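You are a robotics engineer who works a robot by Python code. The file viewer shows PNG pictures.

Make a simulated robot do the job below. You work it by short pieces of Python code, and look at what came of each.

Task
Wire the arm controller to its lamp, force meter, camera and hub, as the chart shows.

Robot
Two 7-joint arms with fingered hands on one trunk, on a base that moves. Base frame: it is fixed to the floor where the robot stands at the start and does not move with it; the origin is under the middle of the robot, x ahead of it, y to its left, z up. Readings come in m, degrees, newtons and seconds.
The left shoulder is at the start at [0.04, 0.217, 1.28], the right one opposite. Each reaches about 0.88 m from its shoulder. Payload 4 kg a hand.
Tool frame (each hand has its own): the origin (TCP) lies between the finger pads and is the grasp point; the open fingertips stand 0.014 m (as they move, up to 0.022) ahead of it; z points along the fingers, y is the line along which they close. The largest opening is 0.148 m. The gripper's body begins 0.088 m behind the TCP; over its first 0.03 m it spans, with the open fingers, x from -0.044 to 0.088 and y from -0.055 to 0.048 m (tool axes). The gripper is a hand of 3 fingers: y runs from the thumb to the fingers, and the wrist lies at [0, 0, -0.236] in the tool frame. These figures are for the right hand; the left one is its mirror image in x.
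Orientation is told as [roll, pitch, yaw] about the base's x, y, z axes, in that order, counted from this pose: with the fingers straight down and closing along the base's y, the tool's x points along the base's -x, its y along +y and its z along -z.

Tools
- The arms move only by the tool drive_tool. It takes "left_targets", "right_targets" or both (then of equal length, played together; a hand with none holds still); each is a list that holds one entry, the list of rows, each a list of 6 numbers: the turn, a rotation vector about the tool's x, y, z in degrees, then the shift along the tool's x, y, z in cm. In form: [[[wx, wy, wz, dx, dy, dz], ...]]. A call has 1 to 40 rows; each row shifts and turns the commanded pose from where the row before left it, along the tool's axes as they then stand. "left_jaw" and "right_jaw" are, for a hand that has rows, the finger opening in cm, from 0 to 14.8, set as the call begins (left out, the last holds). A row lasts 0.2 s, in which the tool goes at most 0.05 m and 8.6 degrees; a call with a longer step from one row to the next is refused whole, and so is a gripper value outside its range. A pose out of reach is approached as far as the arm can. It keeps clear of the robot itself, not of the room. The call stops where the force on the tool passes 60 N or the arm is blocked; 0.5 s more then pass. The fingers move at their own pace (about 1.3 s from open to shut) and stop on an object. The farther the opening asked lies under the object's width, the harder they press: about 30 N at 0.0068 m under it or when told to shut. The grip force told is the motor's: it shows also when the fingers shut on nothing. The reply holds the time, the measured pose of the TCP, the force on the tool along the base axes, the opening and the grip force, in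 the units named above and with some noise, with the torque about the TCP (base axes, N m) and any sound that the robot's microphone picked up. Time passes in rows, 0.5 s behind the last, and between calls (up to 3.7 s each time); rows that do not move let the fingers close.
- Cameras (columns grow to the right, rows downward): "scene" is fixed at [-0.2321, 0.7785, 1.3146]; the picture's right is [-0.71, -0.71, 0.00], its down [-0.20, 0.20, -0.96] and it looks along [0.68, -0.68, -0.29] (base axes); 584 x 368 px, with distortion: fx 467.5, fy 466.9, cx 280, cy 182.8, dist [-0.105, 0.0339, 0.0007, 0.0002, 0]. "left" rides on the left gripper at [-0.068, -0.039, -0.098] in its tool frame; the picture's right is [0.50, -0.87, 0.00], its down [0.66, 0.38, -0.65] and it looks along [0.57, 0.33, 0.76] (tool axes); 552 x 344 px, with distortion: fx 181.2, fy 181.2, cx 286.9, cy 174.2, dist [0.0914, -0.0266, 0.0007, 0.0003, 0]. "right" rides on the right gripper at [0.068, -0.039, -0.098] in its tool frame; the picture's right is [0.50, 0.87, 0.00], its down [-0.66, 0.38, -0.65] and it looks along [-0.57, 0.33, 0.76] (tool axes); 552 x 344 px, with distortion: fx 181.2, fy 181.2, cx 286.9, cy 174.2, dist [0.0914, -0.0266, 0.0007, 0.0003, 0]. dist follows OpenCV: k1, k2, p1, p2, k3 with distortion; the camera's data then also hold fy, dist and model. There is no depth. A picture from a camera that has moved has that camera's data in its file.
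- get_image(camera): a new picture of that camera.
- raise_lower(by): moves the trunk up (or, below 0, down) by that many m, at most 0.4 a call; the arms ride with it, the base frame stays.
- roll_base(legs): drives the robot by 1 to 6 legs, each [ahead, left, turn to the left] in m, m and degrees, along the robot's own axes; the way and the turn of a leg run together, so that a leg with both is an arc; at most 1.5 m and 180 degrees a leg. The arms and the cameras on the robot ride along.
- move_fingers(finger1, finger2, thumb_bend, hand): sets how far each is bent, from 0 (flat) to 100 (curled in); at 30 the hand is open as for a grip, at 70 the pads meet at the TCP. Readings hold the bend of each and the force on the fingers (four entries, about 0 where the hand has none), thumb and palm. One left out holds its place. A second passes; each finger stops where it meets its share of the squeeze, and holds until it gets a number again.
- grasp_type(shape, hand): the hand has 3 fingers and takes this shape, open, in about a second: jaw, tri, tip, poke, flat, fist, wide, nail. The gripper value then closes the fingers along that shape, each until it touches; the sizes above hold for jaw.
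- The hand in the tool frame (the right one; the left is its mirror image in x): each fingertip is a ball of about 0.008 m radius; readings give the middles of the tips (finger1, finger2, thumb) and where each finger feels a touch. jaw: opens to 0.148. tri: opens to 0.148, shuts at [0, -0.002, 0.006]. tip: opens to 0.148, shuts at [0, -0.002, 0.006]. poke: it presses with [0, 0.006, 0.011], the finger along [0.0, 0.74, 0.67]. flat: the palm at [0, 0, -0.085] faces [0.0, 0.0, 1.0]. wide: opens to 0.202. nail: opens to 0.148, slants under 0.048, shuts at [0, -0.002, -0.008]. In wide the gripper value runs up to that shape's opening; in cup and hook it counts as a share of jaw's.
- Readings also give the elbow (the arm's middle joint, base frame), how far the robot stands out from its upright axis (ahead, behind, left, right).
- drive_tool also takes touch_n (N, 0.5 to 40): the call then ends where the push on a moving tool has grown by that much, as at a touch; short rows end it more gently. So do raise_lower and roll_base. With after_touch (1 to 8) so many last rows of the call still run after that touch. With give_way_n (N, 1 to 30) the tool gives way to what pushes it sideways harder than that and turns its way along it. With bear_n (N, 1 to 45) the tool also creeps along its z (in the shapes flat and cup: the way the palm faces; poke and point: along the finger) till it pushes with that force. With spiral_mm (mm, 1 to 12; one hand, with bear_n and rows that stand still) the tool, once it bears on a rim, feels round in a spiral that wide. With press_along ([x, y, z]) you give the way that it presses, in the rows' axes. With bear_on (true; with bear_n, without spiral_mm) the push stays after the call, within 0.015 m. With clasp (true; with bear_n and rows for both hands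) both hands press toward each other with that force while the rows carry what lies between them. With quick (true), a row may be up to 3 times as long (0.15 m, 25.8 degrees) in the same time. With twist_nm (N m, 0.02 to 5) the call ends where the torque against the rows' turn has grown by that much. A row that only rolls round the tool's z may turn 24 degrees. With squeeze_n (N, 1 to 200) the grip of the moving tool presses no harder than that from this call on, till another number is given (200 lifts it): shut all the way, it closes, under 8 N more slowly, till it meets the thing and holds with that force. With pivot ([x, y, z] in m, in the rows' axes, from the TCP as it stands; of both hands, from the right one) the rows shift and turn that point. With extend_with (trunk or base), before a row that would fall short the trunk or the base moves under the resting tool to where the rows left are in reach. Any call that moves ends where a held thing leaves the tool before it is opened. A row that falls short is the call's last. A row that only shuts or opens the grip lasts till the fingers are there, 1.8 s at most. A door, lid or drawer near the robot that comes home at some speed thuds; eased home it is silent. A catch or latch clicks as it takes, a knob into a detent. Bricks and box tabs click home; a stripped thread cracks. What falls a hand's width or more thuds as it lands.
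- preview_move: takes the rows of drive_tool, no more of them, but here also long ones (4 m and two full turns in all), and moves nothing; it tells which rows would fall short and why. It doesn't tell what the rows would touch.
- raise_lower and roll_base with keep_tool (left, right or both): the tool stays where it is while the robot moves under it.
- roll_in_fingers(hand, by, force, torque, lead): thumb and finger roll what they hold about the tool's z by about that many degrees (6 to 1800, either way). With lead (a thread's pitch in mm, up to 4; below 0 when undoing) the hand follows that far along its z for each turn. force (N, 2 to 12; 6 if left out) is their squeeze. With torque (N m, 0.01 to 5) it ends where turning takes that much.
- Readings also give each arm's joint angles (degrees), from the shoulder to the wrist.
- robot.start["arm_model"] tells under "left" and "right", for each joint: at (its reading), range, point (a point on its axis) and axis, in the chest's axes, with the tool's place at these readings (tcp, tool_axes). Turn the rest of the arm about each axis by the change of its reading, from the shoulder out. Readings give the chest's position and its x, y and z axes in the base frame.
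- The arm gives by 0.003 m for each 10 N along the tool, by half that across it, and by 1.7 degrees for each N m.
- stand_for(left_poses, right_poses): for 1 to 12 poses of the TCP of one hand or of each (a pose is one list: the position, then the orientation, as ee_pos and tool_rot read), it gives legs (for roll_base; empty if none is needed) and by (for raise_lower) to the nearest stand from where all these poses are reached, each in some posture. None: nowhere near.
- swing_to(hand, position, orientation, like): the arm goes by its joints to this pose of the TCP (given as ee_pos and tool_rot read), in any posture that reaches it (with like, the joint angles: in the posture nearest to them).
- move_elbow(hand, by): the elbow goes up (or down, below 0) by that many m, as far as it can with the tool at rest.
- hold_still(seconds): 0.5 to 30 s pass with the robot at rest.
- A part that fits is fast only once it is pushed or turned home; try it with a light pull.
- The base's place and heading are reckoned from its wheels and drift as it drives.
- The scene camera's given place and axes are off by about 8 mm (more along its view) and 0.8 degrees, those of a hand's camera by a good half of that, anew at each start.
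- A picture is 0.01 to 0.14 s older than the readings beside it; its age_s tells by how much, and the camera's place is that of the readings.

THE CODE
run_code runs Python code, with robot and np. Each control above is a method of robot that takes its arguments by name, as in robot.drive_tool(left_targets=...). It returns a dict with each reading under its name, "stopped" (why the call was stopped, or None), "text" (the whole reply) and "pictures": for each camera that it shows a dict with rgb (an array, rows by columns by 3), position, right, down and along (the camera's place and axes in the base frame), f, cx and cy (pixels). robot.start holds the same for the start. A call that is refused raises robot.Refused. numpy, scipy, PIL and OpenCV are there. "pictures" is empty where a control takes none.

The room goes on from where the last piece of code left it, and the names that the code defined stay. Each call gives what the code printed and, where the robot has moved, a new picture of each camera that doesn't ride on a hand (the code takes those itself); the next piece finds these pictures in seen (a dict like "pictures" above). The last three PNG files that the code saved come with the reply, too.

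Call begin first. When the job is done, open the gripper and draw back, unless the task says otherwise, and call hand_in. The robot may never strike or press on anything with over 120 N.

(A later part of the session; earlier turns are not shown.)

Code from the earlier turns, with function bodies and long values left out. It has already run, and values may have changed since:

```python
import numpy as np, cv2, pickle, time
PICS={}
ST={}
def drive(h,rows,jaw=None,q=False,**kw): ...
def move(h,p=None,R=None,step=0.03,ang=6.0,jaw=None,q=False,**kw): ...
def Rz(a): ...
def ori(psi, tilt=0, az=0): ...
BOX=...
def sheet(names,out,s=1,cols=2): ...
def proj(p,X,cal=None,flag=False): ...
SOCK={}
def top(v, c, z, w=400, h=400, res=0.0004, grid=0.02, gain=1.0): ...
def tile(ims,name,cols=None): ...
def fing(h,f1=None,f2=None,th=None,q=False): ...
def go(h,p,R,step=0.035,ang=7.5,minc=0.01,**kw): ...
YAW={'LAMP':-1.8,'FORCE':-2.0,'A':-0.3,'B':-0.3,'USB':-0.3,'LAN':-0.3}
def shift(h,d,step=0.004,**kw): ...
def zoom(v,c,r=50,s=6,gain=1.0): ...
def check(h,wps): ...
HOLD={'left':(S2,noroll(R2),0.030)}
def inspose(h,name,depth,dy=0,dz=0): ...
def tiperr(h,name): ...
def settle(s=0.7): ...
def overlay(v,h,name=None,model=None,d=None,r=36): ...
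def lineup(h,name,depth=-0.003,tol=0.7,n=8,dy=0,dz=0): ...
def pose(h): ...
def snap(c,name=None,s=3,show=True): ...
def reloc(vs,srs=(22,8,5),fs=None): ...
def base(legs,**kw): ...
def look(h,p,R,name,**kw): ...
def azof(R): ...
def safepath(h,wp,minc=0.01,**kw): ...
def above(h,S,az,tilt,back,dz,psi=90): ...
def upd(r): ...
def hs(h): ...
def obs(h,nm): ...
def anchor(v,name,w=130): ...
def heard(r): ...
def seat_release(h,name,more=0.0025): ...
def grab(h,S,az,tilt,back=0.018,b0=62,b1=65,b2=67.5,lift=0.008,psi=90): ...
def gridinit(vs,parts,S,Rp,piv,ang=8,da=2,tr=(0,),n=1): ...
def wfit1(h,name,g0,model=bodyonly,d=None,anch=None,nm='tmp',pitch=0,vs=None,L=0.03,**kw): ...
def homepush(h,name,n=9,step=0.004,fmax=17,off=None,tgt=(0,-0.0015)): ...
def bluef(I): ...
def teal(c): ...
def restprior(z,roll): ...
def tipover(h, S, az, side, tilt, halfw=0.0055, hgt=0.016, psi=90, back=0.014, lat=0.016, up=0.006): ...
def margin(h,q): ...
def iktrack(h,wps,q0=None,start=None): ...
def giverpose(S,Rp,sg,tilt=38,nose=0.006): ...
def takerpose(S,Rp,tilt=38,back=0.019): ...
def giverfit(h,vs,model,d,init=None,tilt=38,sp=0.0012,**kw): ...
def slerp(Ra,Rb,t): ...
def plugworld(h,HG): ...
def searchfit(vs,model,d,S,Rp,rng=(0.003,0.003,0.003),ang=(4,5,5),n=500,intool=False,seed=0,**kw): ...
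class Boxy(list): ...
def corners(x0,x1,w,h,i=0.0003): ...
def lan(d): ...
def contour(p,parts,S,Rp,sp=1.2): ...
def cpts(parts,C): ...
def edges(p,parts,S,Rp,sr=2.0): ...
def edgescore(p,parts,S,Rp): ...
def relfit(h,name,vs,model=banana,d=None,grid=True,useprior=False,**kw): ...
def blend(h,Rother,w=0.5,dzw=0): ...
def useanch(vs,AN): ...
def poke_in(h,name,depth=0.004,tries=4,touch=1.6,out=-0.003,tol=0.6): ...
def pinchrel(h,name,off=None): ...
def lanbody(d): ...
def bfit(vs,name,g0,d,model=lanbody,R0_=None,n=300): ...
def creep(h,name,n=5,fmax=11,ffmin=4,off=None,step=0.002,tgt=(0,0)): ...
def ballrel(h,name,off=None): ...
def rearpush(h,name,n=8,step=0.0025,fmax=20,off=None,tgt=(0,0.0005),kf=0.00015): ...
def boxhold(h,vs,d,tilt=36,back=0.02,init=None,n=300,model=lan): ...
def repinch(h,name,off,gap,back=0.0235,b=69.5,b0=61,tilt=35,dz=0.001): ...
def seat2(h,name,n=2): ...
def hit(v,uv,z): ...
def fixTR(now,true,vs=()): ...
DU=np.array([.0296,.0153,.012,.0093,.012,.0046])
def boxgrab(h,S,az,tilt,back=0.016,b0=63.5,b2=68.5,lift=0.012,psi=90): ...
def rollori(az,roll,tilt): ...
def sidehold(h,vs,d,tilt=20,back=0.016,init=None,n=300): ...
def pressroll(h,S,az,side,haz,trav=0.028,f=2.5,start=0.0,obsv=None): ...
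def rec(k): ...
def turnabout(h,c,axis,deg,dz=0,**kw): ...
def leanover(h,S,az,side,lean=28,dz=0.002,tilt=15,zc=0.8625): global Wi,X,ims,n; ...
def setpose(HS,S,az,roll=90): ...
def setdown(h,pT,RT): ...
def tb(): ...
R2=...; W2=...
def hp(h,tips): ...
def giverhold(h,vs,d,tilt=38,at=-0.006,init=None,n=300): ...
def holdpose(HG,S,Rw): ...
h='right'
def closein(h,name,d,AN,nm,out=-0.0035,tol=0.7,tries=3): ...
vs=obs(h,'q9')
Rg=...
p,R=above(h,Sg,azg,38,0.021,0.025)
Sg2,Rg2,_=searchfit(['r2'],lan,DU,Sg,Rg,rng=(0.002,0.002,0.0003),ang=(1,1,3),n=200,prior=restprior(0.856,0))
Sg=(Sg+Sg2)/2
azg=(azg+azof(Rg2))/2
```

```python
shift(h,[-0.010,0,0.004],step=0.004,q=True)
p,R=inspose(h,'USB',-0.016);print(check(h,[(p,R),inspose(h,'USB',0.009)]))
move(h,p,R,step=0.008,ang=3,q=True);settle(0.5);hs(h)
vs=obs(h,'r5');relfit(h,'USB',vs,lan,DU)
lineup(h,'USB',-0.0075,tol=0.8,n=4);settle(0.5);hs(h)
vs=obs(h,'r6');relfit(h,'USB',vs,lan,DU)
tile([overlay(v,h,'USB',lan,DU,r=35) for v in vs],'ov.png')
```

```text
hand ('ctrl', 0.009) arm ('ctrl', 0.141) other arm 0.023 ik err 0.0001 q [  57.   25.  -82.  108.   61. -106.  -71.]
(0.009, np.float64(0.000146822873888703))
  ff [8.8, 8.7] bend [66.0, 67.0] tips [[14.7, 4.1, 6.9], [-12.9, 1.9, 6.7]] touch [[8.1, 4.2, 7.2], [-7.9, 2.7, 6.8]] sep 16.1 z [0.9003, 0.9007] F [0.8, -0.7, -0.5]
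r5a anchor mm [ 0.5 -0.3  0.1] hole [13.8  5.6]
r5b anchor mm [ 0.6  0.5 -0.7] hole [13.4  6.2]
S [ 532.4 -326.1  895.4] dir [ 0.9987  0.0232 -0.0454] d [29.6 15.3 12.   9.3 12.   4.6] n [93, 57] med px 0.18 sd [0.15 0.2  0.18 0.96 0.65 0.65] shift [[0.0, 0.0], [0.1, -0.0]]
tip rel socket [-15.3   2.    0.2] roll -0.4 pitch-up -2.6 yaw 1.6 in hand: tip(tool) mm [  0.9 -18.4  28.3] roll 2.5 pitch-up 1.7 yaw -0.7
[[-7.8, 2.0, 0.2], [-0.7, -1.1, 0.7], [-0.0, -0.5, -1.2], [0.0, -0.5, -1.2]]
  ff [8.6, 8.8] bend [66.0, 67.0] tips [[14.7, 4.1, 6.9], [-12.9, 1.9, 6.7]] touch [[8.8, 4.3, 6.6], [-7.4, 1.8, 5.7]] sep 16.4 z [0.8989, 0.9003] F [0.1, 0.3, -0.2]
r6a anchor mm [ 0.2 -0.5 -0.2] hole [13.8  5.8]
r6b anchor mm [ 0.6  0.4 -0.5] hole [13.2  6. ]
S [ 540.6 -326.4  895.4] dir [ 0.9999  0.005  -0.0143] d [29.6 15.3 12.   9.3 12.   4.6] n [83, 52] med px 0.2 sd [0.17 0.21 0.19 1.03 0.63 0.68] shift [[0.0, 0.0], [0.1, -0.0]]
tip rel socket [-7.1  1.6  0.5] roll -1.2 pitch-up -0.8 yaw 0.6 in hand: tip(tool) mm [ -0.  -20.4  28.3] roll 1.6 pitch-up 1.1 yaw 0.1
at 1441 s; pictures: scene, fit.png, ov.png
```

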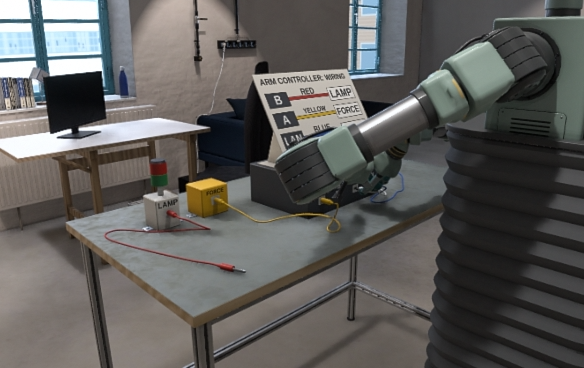

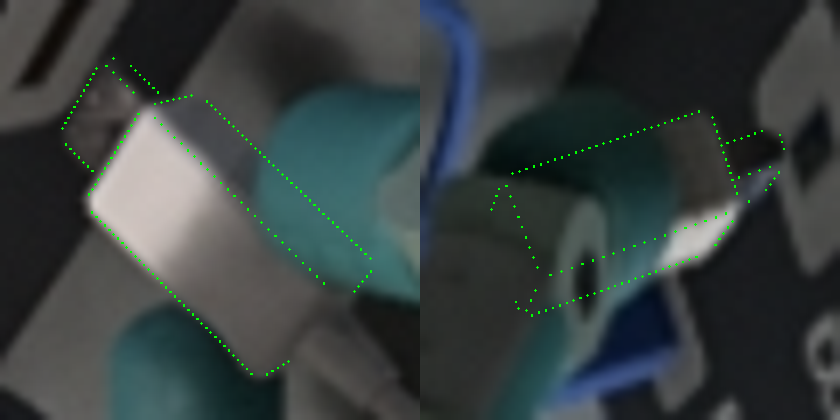

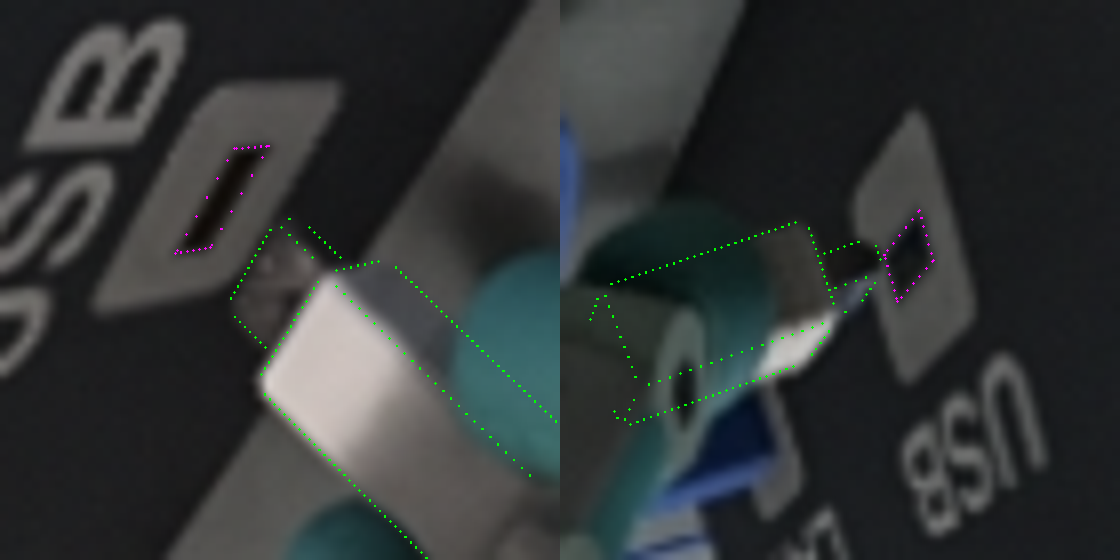

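```python
def vmeas(h,name,d,nm='vm',grid=False):
    import io,contextlib
    vs=obs(h,nm)
    with contextlib.redirect_stdout(io.StringIO()) as f: relfit(h,name,vs,lan,d,grid=grid,q=True)
    ls=f.getvalue().strip().split('\n');print('   ',[l.split('hole')[-1].strip() for l in ls[:-1]],ls[-1].split('in hand')[0])
    return tiperr(h,name),vs
def vcentre(h,name,d,depth=-7,tol=0.4,n=5,dy=0,dz=0):
    for i in range(n):
        e,vs=vmeas(h,name,d);e=e-np.array([depth,dy,dz])
        if abs(e[1])<tol+0.1 and abs(e[2])<tol: return True,vs,e
        e[0]*=abs(e[0])>1
        shift(h,Rz(YAW[name])@(-e*0.85e-3),step=0.001,q=True);settle(0.5)
    return False,vs,e
ok,vs,e=vcentre(h,'USB',DU,n=6);print(ok,e)
tile([overlay(v,h,'USB',lan,DU,r=35) for v in vs],'ov.png')
```

```text
['[13.8  5.8]', '[13.6  6. ]'] tip rel socket [-7.1  1.6  0.5] roll -1.0 pitch-up -0.8 yaw 0.6 
    ['[13.6  6. ]', '[13.2  6. ]'] tip rel socket [-6.4  0.8 -0.9] roll 0.3 pitch-up -5.3 yaw 3.6 
    ['[13.4  5.4]', '[12.8  5.6]'] tip rel socket [-8.9 -0.3  0.7] roll 0.9 pitch-up -3.5 yaw 2.4 
    ['[13.6  5.6]', 'in vmb'] tip rel socket [-5.7 -0.9  0.6] roll -0.9 pitch-up -1.6 yaw 1.1 
    ['[13.4  5.6]', 'in vmb'] tip rel socket [-6.6  0.   0.3] roll -0.9 pitch-up -0.6 yaw 0.4 
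True [0.3948 0.0224 0.2624]
at 1446 s; pictures: scene, fit.png, ov.png
```

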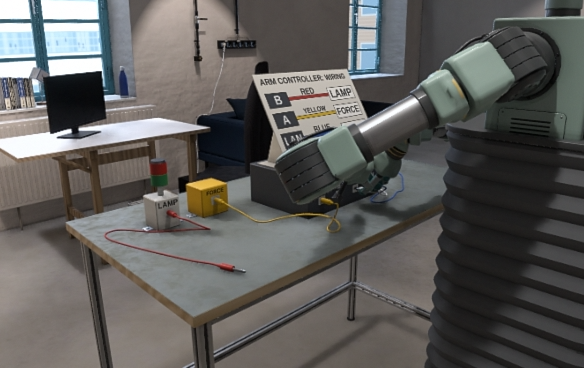

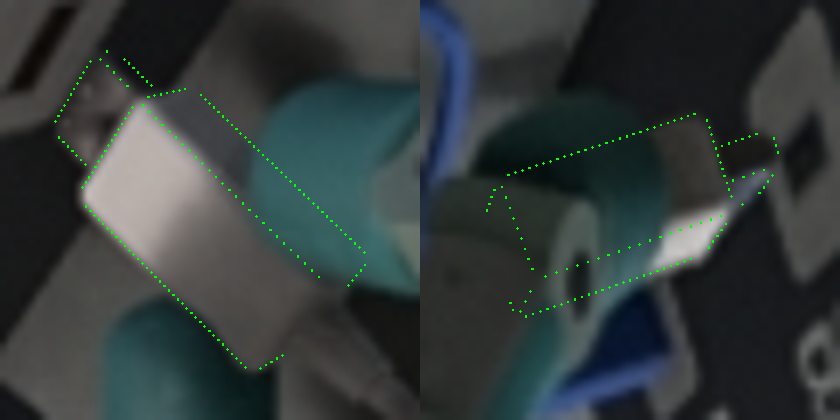

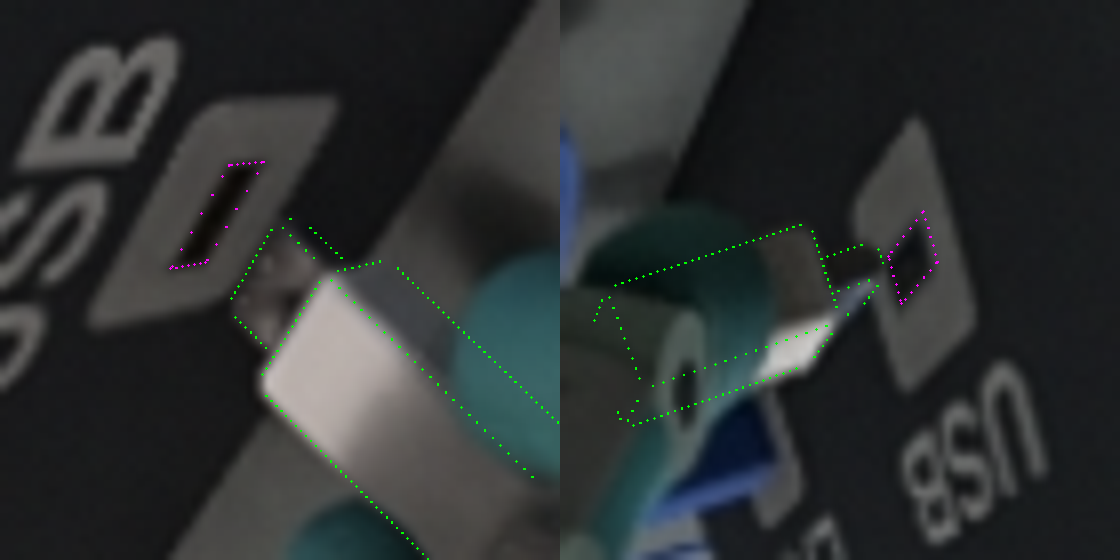

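```python
AN=[np.array([0.0003,-0.0004,-0.0001]),np.array([0.0006,0.0004,-0.0006])]
def bearwig(h,name,f,rad=0.0007,turns=2,npt=6):
    t,R=pose(h);Rw=Rz(YAW[name]);pts=[np.zeros(3)]+[Rw@np.array([0,np.cos(a),np.sin(a)])*rad for a in np.arange(turns*npt)*2*np.pi/npt]+[np.zeros(3)]
    rows=[[0,0,0]+[float(x) for x in R.T@(b-a)*100] for a,b in zip(pts[:-1],pts[1:])]
    r=drive(h,rows,q=True,bear_n=f,press_along=[float(x) for x in R.T@Rw[:,0]]);hd=heard(r)
    hd+=heard(settle(0.5));print('bear',f,r['stopped'],hd,'moved',(Rw.T@(pose(h)[0]-t)*1000).round(1),'F',ST[h+'_mean force']);hs(h);return hd
def peek(h,name,g0,d,nm='pk'):
    vs=obs(h,nm);useanch(vs,AN);S_,R_=bfit(vs,name,g0,d)
    return S_,R_,[zoom(v,proj(PICS[v],SOCK[name]+[-0.012,0,0]),r=35,s=6,gain=1.6) for v in vs]
r=shift(h,[0.0095,-0.0003,0.0],step=0.001,touch_n=2,q=True);settle(0.5);print(ST[h+'_mean force'],pinchrel(h,'USB',AN[0]));hs(h)
S_,R_,i1=peek(h,'USB',0.007,DU)
bearwig(h,'USB',4)
S_,R_,i2=peek(h,'USB',0.006,DU);tile(i1+i2,'z.png',2)
```

```text
[-1.28, 0.46, -0.01] [-28.2929  -0.5351   1.9495]
  ff [8.8, 9.2] bend [66.0, 67.0] tips [[14.7, 4.1, 6.9], [-12.7, 3.1, 7.0]] touch [[7.1, 4.3, 6.4], [-7.8, 2.3, 7.3]] sep 15.1 z [0.897, 0.8967] F [-1.4, 0.7, 0.0]
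shoulder [-7.7 -0.5 -0.3] tip [ 1.6  0.1 -0.8] roll -2.6 pitch-up -2.6 yaw 3.7
bear 4 None [] moved [1.9 1.8 0.7] F [-2.41, -0.16, 0.29]
  ff [9.1, 9.3] bend [66.0, 67.0] tips [[13.9, 5.1, 7.8], [-12.8, 4.3, 7.1]] touch [[8.0, 5.4, 7.5], [-7.3, 4.0, 6.8]] sep 15.4 z [0.8962, 0.8968] F [-2.7, 0.2, 0.2]
shoulder [-6.4  0.1 -0.3] tip [ 2.8  0.4 -0.7] roll -0.3 pitch-up -2.4 yaw 2.2
at 1453 s; pictures: scene, fit.png, z.png
```

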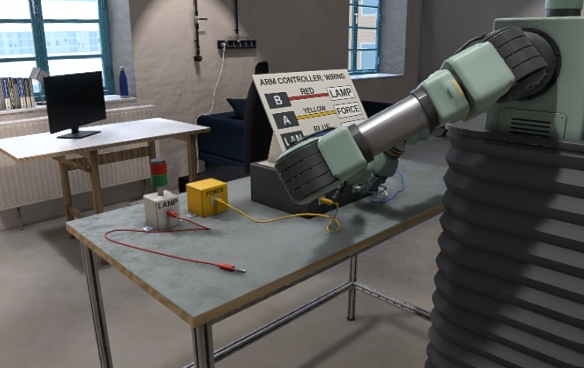

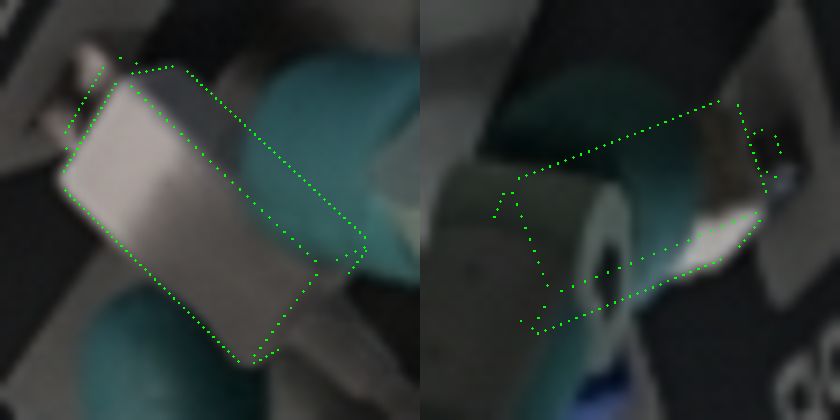

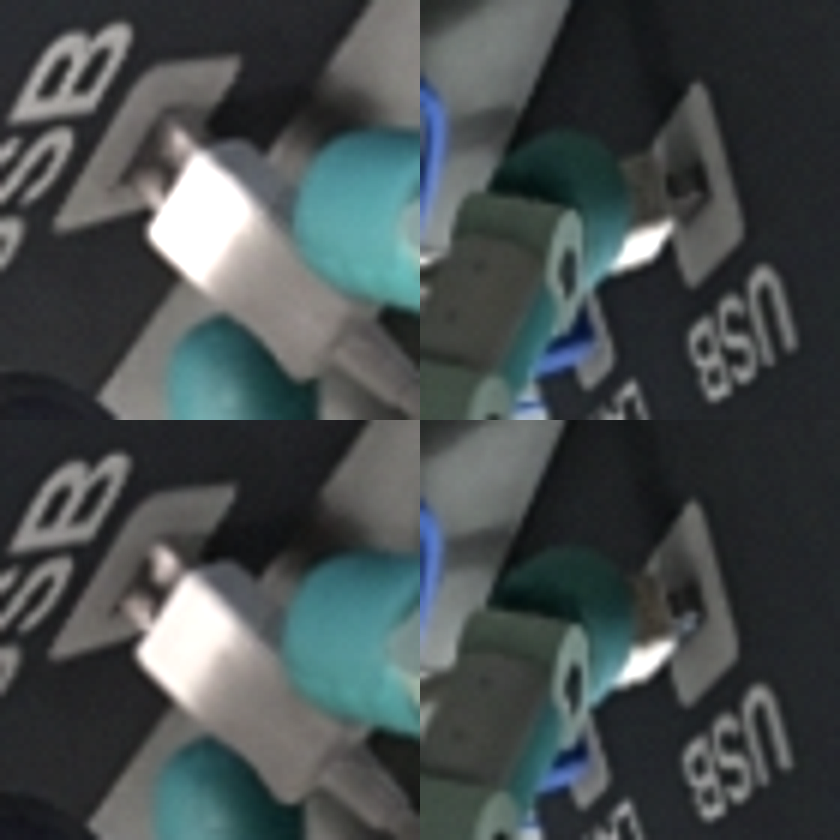

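```python
hd=bearwig(h,'USB',6,rad=0.0005)
S_,R_,i1=peek(h,'USB',0.005,DU);i2=i1
if min(ST[h+'_finger forces'][:2])>7.5 and not hd:
    hd=bearwig(h,'USB',7.5,rad=0.0005)
    S_,R_,i2=peek(h,'USB',0.003,DU)
tile(i1+i2,'z.png',2)
```

```text
bear 6 None [] moved [-0.8 -0.3  0.4] F [-5.25, 0.8, 0.73]
  ff [9.3, 9.6] bend [66.0, 67.0] tips [[13.6, 6.3, 7.9], [-13.2, 5.4, 7.1]] touch [[7.4, 5.9, 8.1], [-8.0, 4.3, 7.3]] sep 15.5 z [0.8958, 0.8966] F [-5.4, 0.0, 0.9]
shoulder [-6.2  1.1 -0.2] tip [3.1 1.2 0.1] roll -0.6 pitch-up 1.6 yaw 0.9
bear 7.5 None [] moved [ 2.7 -0.2 -0.1] F [-7.74, 0.6, 0.83]
  ff [9.6, 9.9] bend [65.0, 67.0] tips [[14.3, 7.4, 8.0], [-13.2, 5.4, 7.1]] touch [[8.4, 7.4, 7.9], [-6.9, 6.2, 6.6]] sep 15.4 z [0.8949, 0.8961] F [-7.9, 0.8, 0.7]
shoulder [-5.6 -0.9 -0.7] tip [ 3.6 -1.3  0.7] roll -0.1 pitch-up 9.0 yaw -1.9
at 1460 s; pictures: scene, fit.png, z.png
```

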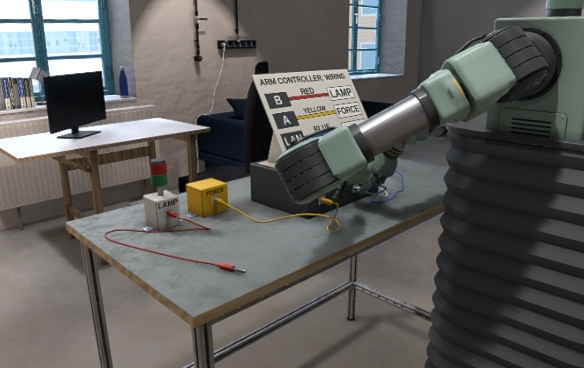

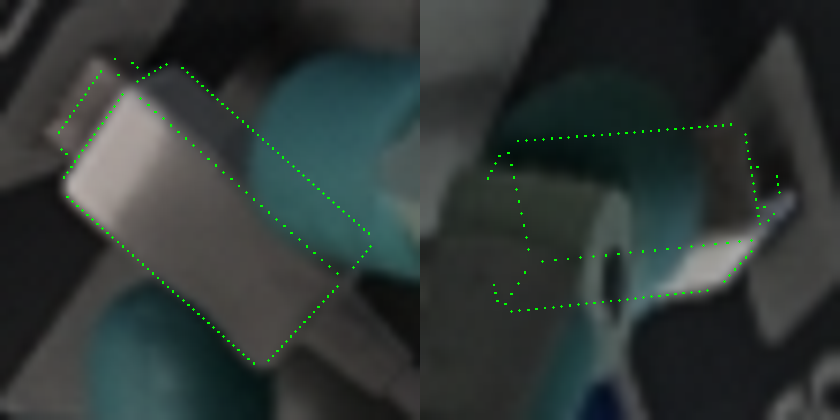

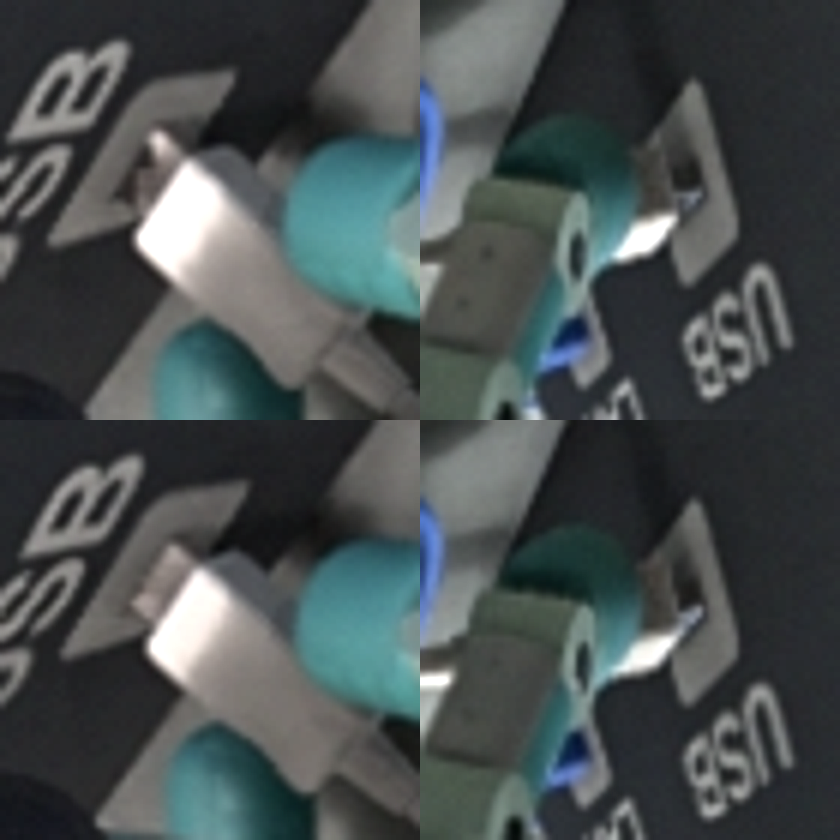

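```python
def bearmove(h,name,f,d,n=6,extra_=4):
    t,R=pose(h);Rw=Rz(YAW[name]);v=R.T@Rw@np.array(d)*100/n
    rows=[[0,0,0]+[float(x) for x in v]]*n+[[0.]*6]*extra_
    r=drive(h,rows,q=True,bear_n=f,press_along=[float(x) for x in R.T@Rw[:,0]]);hd=heard(r)
    hd+=heard(settle(0.5));print('bear',f,r['stopped'],hd,'moved',(Rw.T@(pose(h)[0]-t)*1000).round(1),'F',ST[h+'_mean force']);hs(h);return hd
hd=bearmove(h,'USB',7.5,[0,0,0.003])
S_,R_,i1=peek(h,'USB',0.005,DU);tile(i1,'z.png',2)
```

```text
bear 7.5 None [] moved [ 2. -1.  3.] F [-7.18, 0.26, 0.63]
  ff [9.6, 9.6] bend [65.0, 66.0] tips [[14.3, 7.4, 8.0], [-13.2, 5.4, 7.1]] touch [[8.8, 7.1, 7.2], [-8.0, 5.8, 7.1]] sep 16.9 z [0.8987, 0.8988] F [-7.1, 0.7, 1.1]
shoulder [-5.  -0.1  0.5] tip [ 4.3 -0.3  0.8] roll -0.8 pitch-up 1.9 yaw -1.5
at 1463 s; pictures: scene, fit.png, z.png
```

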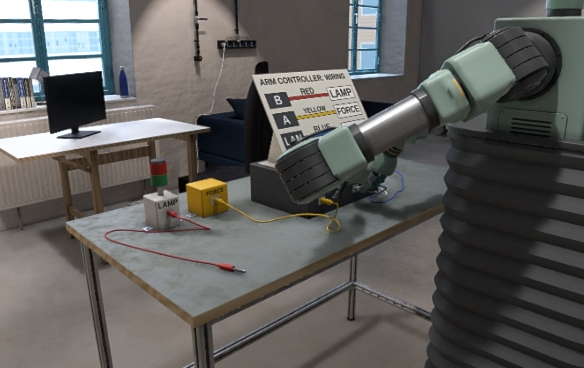

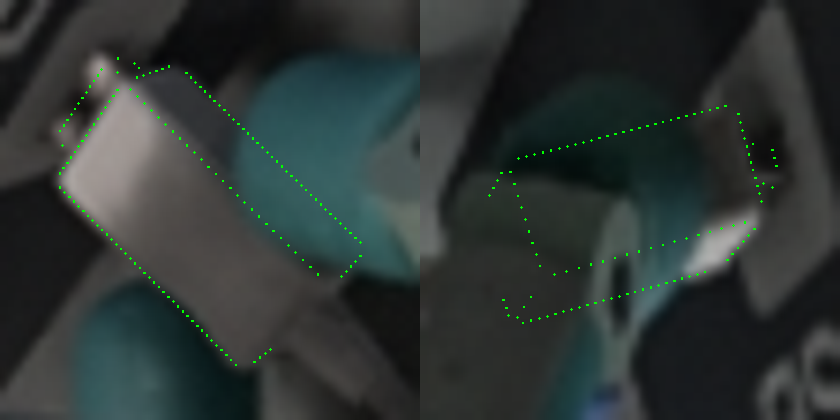

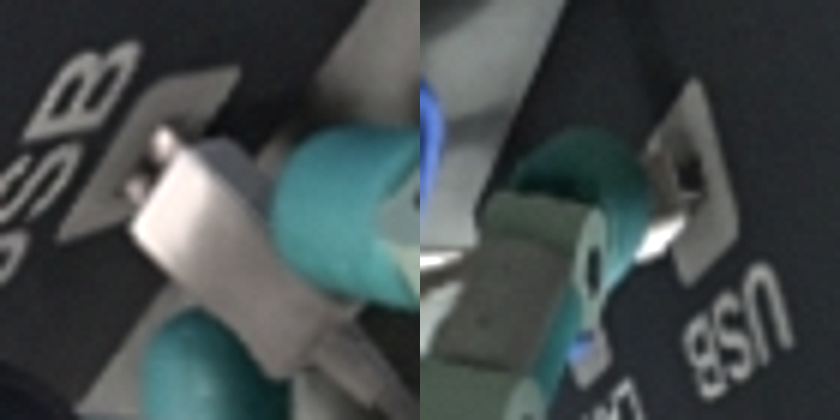

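```python
hd=bearmove(h,'USB',9,[0,0,0.001],n=4,extra_=6)
S_,R_,i1=peek(h,'USB',0.004,DU);i2=i1
if min(ST[h+'_finger forces'][:2])>8.5 and not hd:
    hd=bearwig(h,'USB',9,rad=0.0008)
    S_,R_,i2=peek(h,'USB',0.003,DU)
tile(i1+i2,'z.png',2)
```

```text
bear 9 None [] moved [0.7 1.  0.5] F [-8.63, 0.39, 0.99]
  ff [9.6, 9.8] bend [65.0, 66.0] tips [[13.4, 8.0, 8.4], [-12.6, 5.4, 6.8]] touch [[7.5, 8.0, 8.3], [-8.1, 6.0, 7.2]] sep 15.8 z [0.8977, 0.8992] F [-9.0, -0.4, 0.6]
shoulder [-5.2  0.8  0.4] tip [ 4.1  1.  -0.2] roll 0.2 pitch-up -3.3 yaw 1.1
bear 9 None [] moved [ 1.  -0.2  0. ] F [-9.16, 0.8, 1.1]
  ff [9.6, 9.9] bend [65.0, 66.0] tips [[13.4, 8.0, 8.4], [-12.6, 5.4, 6.8]] touch [[8.3, 7.9, 8.2], [-7.8, 7.0, 7.5]] sep 16.1 z [0.8979, 0.8983] F [-9.5, -0.4, 1.9]
shoulder [-4.5 -0.7  0.8] tip [ 4.7 -0.9  0.9] roll 0.4 pitch-up 0.8 yaw -0.9
at 1469 s; pictures: scene, fit.png, z.png
```

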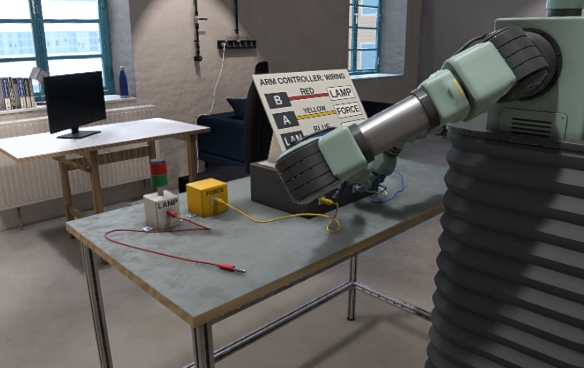

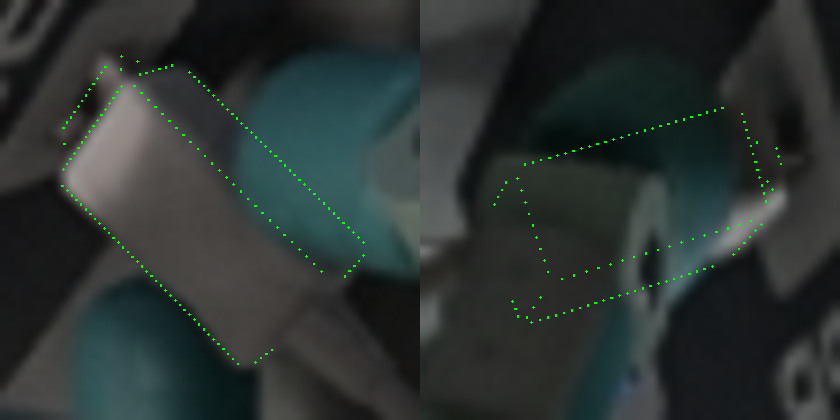

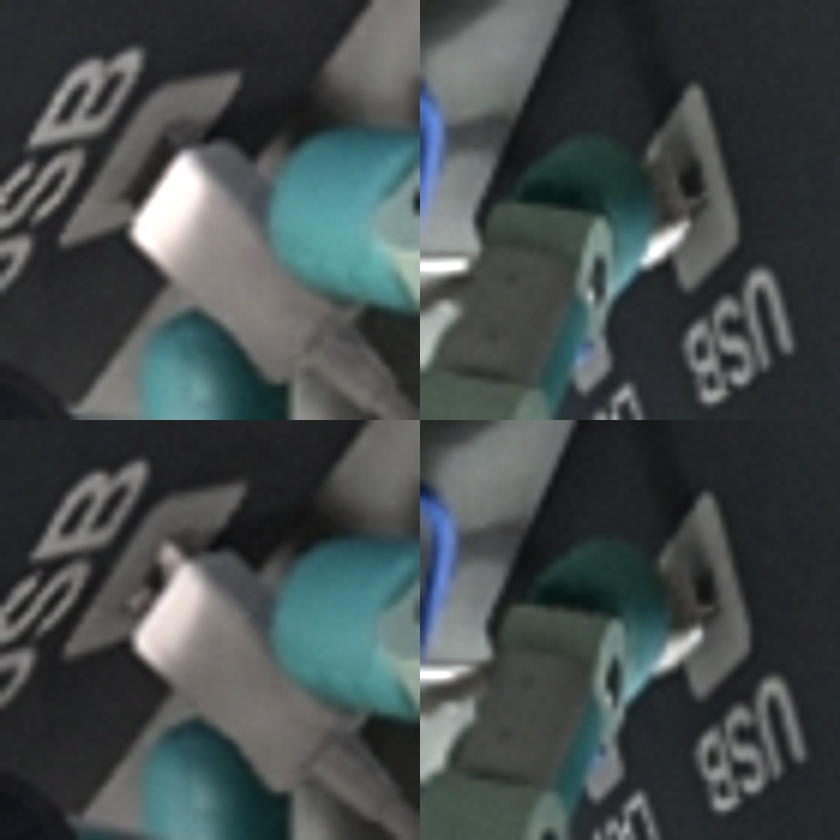

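```python
hd=bearwig(h,'USB',10,rad=0.0008)
S_,R_,i1=peek(h,'USB',0.002,DU);i2=i1
if 'right_touch' in ST and min(ST[h+'_finger forces'][:2])>8.5 and not hd:
    hd=bearwig(h,'USB',10,rad=0.0008)
    S_,R_,i2=peek(h,'USB',0.002,DU)
tile(i1+i2,'z.png',2)
```

```text
bear 10 None [] moved [ 1.2 -0.4 -1.3] F [-9.35, 0.47, 0.53]
  ff [9.8, 9.7] bend [65.0, 66.0] tips [[14.0, 9.1, 8.0], [-13.0, 6.9, 7.2]] touch [[7.8, 8.0, 7.6], [-7.9, 6.8, 6.2]] sep 15.8 z [0.897, 0.8982] F [-9.0, 0.0, 0.7]
shoulder [-4.8 -1.4  0.9] tip [ 4.5 -1.3  0.7] roll 4.9 pitch-up -1.4 yaw 0.2
bear 10 None [] moved [0.8 2.3 0.8] F [-8.89, -0.38, 0.9]
  ff [9.7, 9.3] bend [65.0, 66.0] tips [[14.0, 9.1, 8.0], [-13.0, 6.9, 7.2]] touch [[7.4, 9.3, 7.4], [-8.1, 7.0, 6.2]] sep 15.7 z [0.8972, 0.8989] F [-8.8, 0.7, 0.9]
shoulder [-1.1  0.4 -0.2] tip [ 8.2  0.2 -0.4] roll -0.5 pitch-up -1.5 yaw -1.5
at 1476 s; pictures: scene, fit.png, z.png
```

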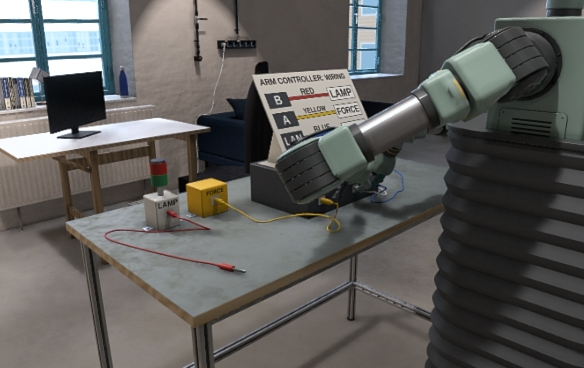

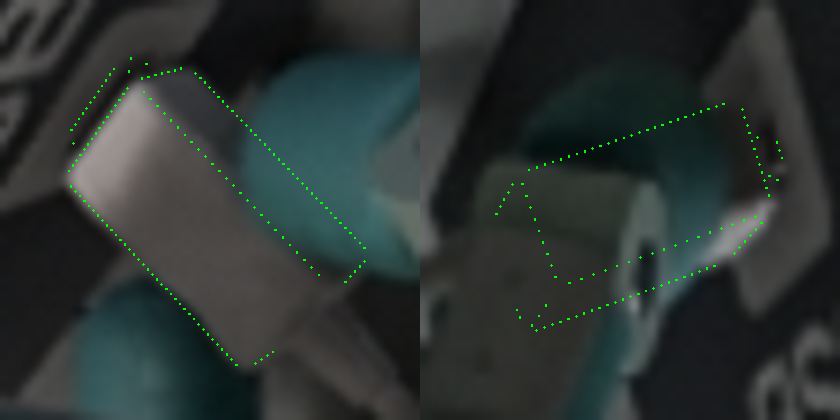

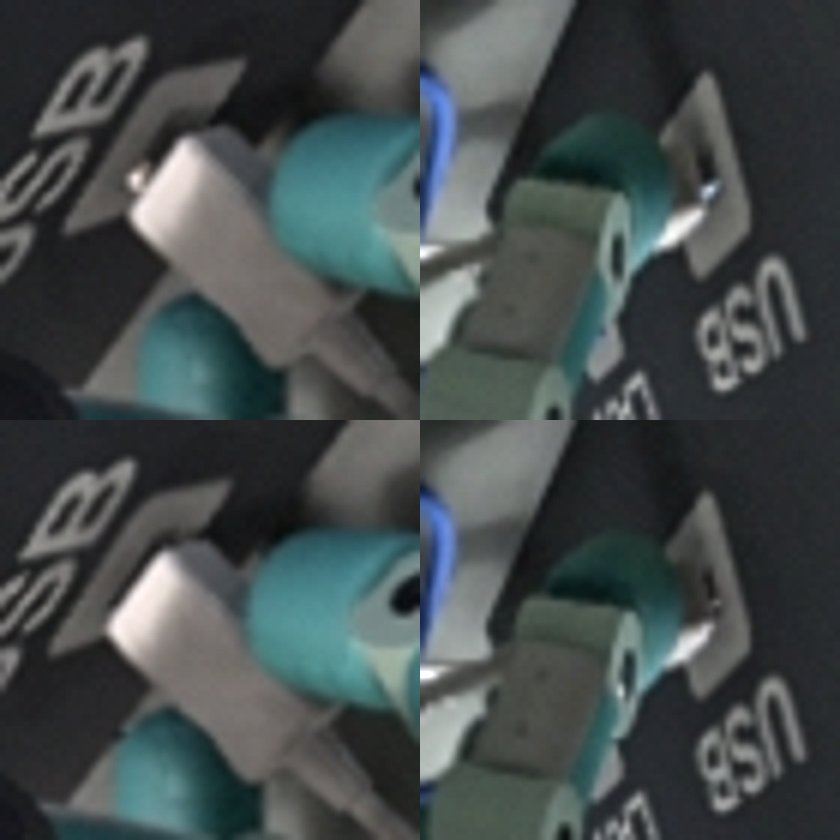

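```python
for f in(10.3,10.8):
    hd=bearwig(h,'USB',f,rad=0.0006)
    if hd or 'right_touch' not in ST or min(ST[h+'_finger forces'][:2])<8.5: break
S_,R_,i1=peek(h,'USB',0.001,DU);tile(i1,'z.png',2)
```

```text
>> ['heard: snap']
bear 10.3 None ['heard: snap'] moved [ 3.4 -1.   2.1] F [-9.21, 0.45, 1.29]
  ff [9.8, 9.5] bend [65.0, 66.0] tips [[14.0, 9.1, 8.0], [-13.0, 6.9, 7.2]] touch [[7.4, 8.8, 7.7], [-8.0, 7.8, 6.8]] sep 15.5 z [0.8993, 0.9] F [-9.9, 0.4, 1.5]
shoulder [-1.2 -1.9  1.3] tip [ 8.  -2.5  2.1] roll -1.5 pitch-up 4.7 yaw -3.6
at 1480 s; pictures: scene, fit.png, z.png
```

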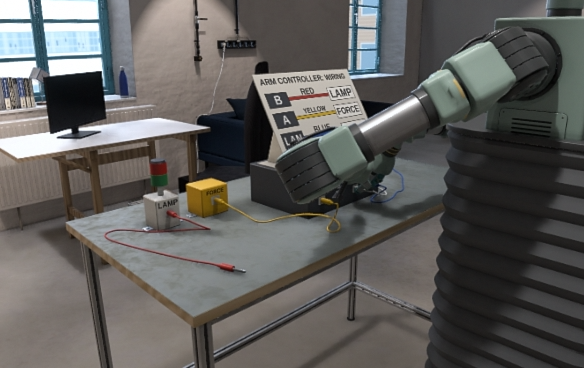

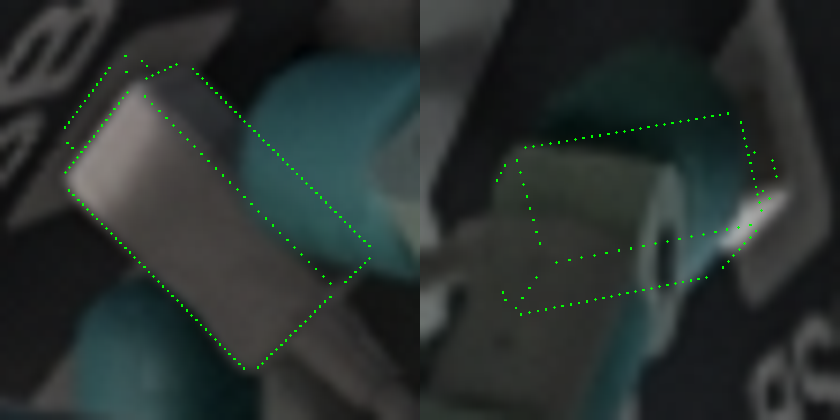

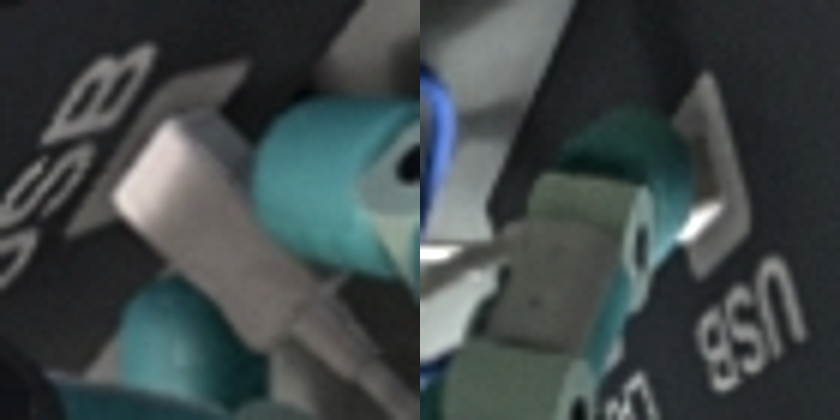

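```python
bearmove(h,'USB',10,[0,0,-0.001],n=3,extra_=5)
shift(h,[-0.005,0,0],step=0.002,q=True);settle(0.5);print(ST[h+'_mean force'])
fing(h,60,60,q=True);shift(h,[-0.010,0,0.018],step=0.005,q=True);settle(0.5)
S_,R_,i1=peek(h,'USB',0.0,DU,'r9');tile(i1,'z.png',2);sheet(['r9a','r9b'],'s.png',1.5)
```

```text
bear 10 None [] moved [ 0.1  0.  -0.4] F [-9.42, 0.02, 1.18]
  ff [9.8, 9.4] bend [65.0, 66.0] tips [[14.0, 9.1, 8.0], [-13.0, 6.9, 7.2]] touch [[8.3, 8.7, 7.9], [-7.6, 7.6, 7.2]] sep 16.0 z [0.8988, 0.8994] F [-10.5, 0.1, 2.0]
[-3.24, 0.1, 0.41]
shoulder [ 1.4 -0.5  0.6] tip [10.7 -0.8  0.7] roll 1.2 pitch-up 0.6 yaw -2.2
at 1487 s; pictures: scene, fit.png, z.png, s.png
```

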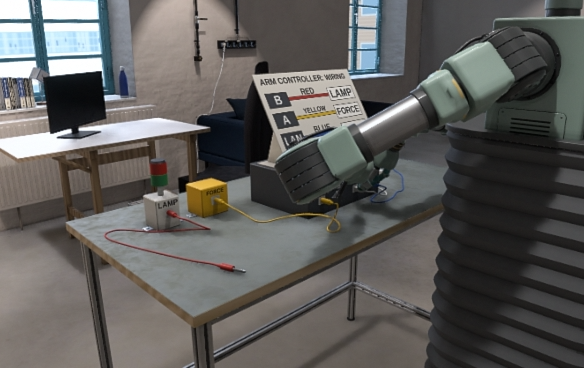

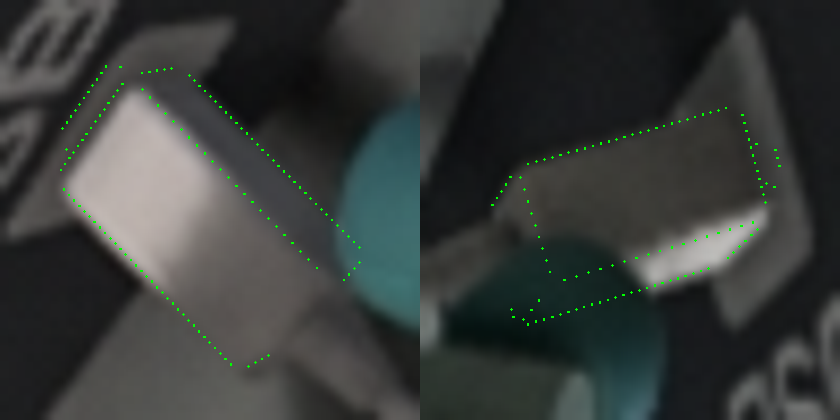

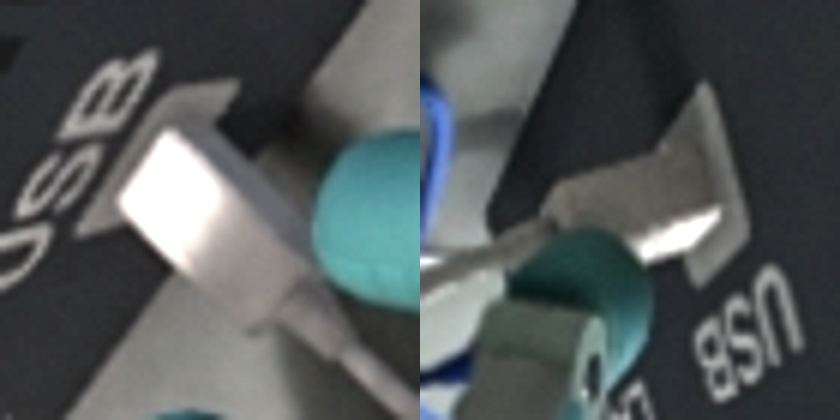

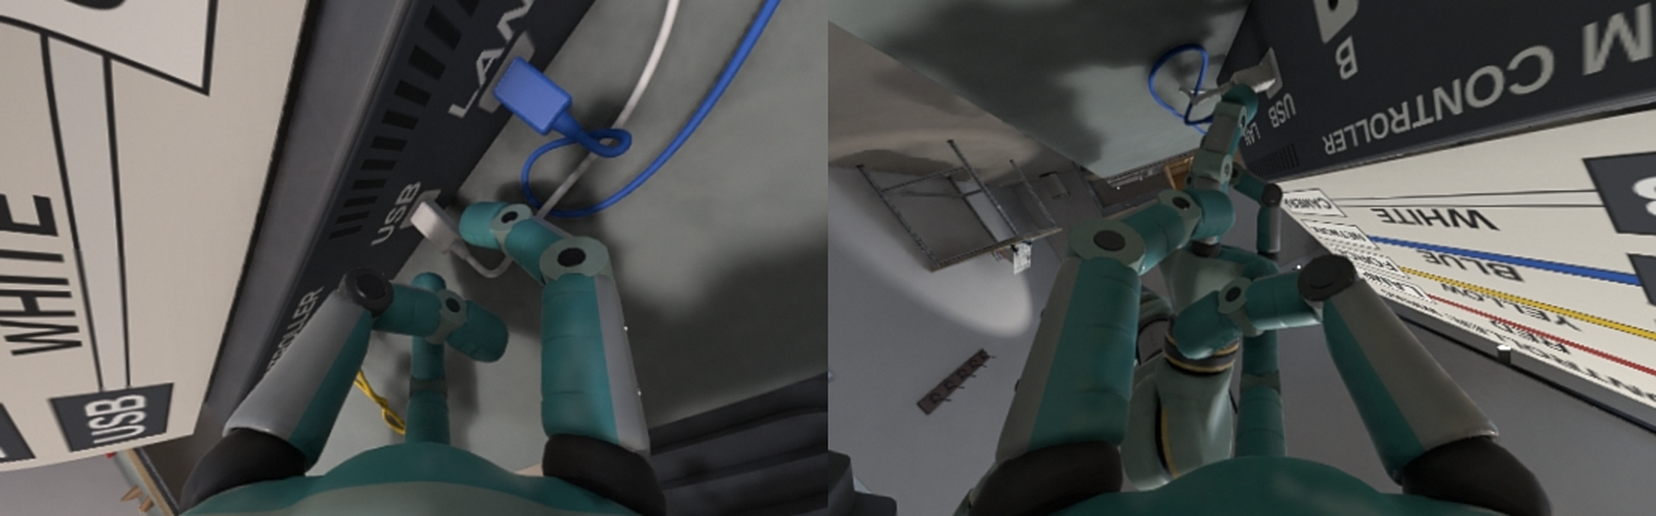

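```python
BOX['uplug']=([0.495,-0.337,0.85],[0.557,-0.319,0.903])
safepath('right',[(pose('right')[0]+[-0.02,-0.01,0.03],pose('right')[1]),((0.44,-0.46,1.02),ori(90,30,0))],minc=0.0)
safepath('left',[(pose('left')[0]+[-0.03,0.04,0.03],pose('left')[1]),((0.45,-0.03,1.05),ori(150,25,-10))],minc=0.005)
safepath('right',[((0.48,-0.58,1.03),ori(90,25,0)),((0.60,-0.59,1.0),ori(90,25,0))],minc=0.015);settle(0.5)
snap('right','s0',show=False);sheet(['s0'],'s.png',2,1)
tile([top('s0',(0.66,-0.57),0.856,600,600,0.0005,gain=1.2)],'t.png')
```

```text
hand ('uplug', 0.011) arm ('ctrl', 0.163) other arm 0.031 ik err 0.0001 q [  65.   52.  -73.  139.   86. -116.  -63.]
right t 1489.6 pos [ 0.4301 -0.4737  1.0191] rpy [-29.9, -0.2, 89.7] F [0.2, -0.6, -0.4] T [0.01, -0.01, 0.01] open 0.0373 g 0.2 | stopped: None
hand ('yloop', 0.043) arm ('yloop', 0.139) other arm 0.177 ik err 0.0001 q [ 93.  56. -98. 136.  91. -93. -17.]
left t 1492.7 pos [ 0.4451 -0.0442  1.0499] rpy [-13.4, 21.4, 136.6] F [-0.2, -0.1, 0.2] T [0.04, 0.03, -0.01] open 0.0367 g 0.0 | stopped: None
hand ('chart', 0.058) arm ('chart', 0.15) other arm 0.34 ik err 0.0 q [  65.   51.  -63.   93.   87.  -92. -116.]
right t 1495.3 pos [ 0.5884 -0.6046  0.9984] rpy [-25.0, 0.1, 89.4] F [0.2, -0.4, 0.2] T [-0.02, 0.0, -0.01] open 0.0373 g 0.0 | stopped: None
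at 1496 s; pictures: scene, s.png, t.png
```

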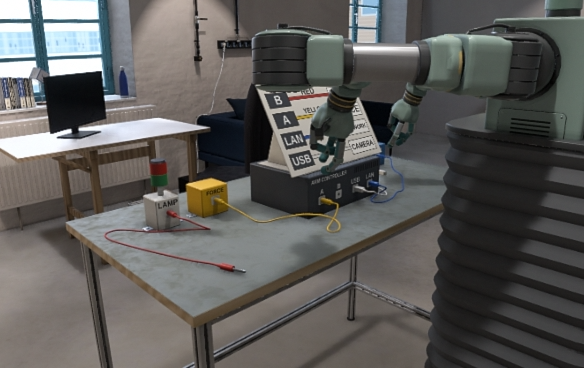

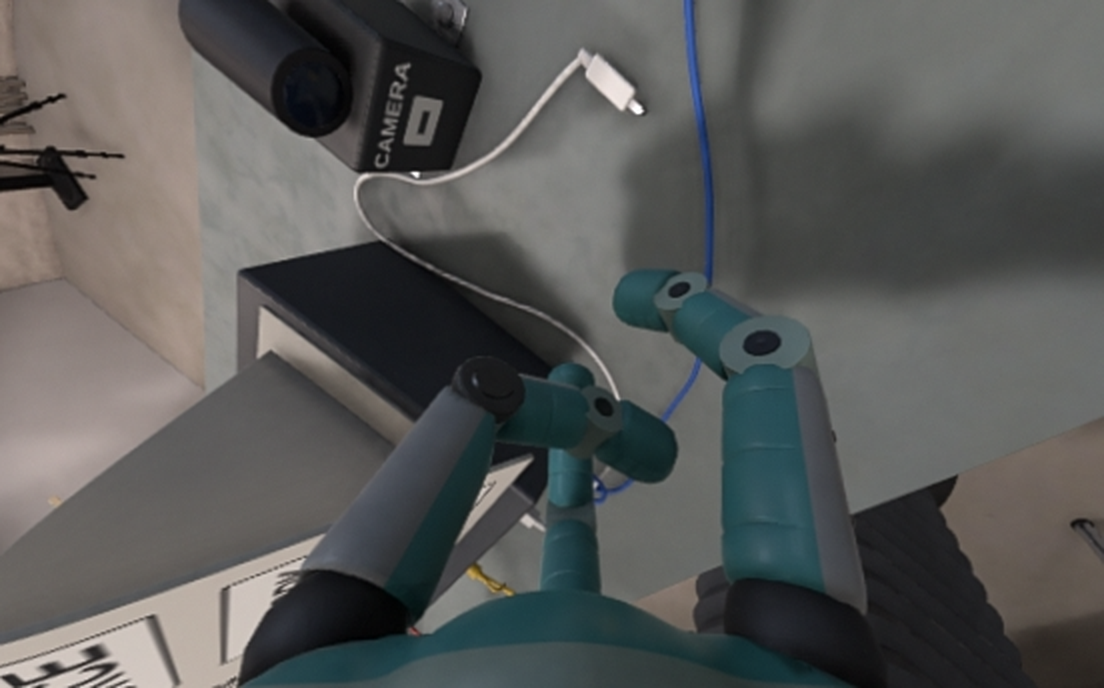

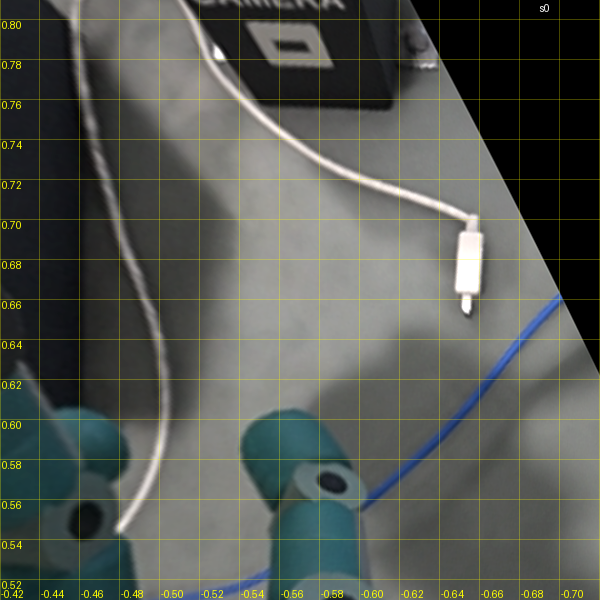

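```python
go('right',(0.45,-0.50,1.07),ori(70,20,0),q=True)
base([[0,-0.53,0.4]]);tb()
look('left',(0.47,-0.36,1.05),ori(120,25,0),'l4',q=True)
look('left',(0.47,-0.44,1.04),ori(60,25,0),'l5',q=True)
reloc(['l4','l5']);tb()
h='left';fing(h,63.5,63.5,q=True)
look('left',(0.55,-0.64,0.98),ori(90,20,0),'s1',q=True)
look('left',(0.62,-0.69,0.93),ori(100,20,0),'s2',q=True)
W2,R2,_=searchfit(['s1','s2'],lan,DU,W2,R2,rng=(0.003,0.003,0.003),ang=(1,6,1),n=300,prior=restprior(0.8577,1));a2=azof(R2);print(W2,a2)
p,R=above(h,W2,a2-180,38,-0.0055,0.03)
safepath(h,[(p+[0,0,0.02],R),(p,R)],minc=0.01);settle(0.5);snap(h,'s3',show=False)
Wt,Rt_,_=searchfit(['s3'],lan,DU,W2,R2,rng=(0.002,0.0003,0.002),ang=(1,3,1),n=200,prior=restprior(0.8577,1));print(Wt,azof(Rt_))
sheet(['s3'],'s.png',1.5,1)
```

```text
base [-0.0205, -0.7704, -1.6] None [0.485, 0.276, 0.569, 0.573]
  true [-0.005 -0.764] -0.7
8 corr mm,deg [-1.58  0.87  0.74  0.04] med px 0.06
8 corr mm,deg [ 0.    0.03  0.04 -0.03] med px 0.04
8 corr mm,deg [-0.01  0.    0.01 -0.  ] med px 0.03
  true [-0.006 -0.764] -0.7
S [ 661.2 -653.7  858. ] dir [-0.9975  0.0707 -0.0051] d [29.6 15.3 12.   9.3 12.   4.6] n [93, 98] med px 0.14 sd [0.54 0.45 0.47 0.48 0.32 0.51] shift [[0.8, -0.5], [-0.6, 0.6]]
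[ 0.6612 -0.6537  0.858 ] 175.9434305254187
hand ('table', 0.031) arm ('chart', 0.117) other arm 0.236 ik err 0.0 q [ 71.  23. -96.  78.  56. -66. -91.]
left t 1513.7 pos [ 0.6612 -0.6713  0.9002] rpy [-37.8, -0.2, 85.3] F [-0.4, -0.3, 0.2] T [0.01, 0.0, 0.0] open 0.0363 g 0.1 | stopped: None
S [ 661.1 -654.1  857.8] dir [-0.998   0.063   0.0004] d [29.6 15.3 12.   9.3 12.   4.6] n [68] med px 0.08 sd [0.2  0.28 0.46 0.97 0.54 0.56] shift [[0.0, 0.0]]
[ 0.6611 -0.6541  0.8578] 176.38720954520053
at 1514 s; pictures: scene, fit.png, s.png
```

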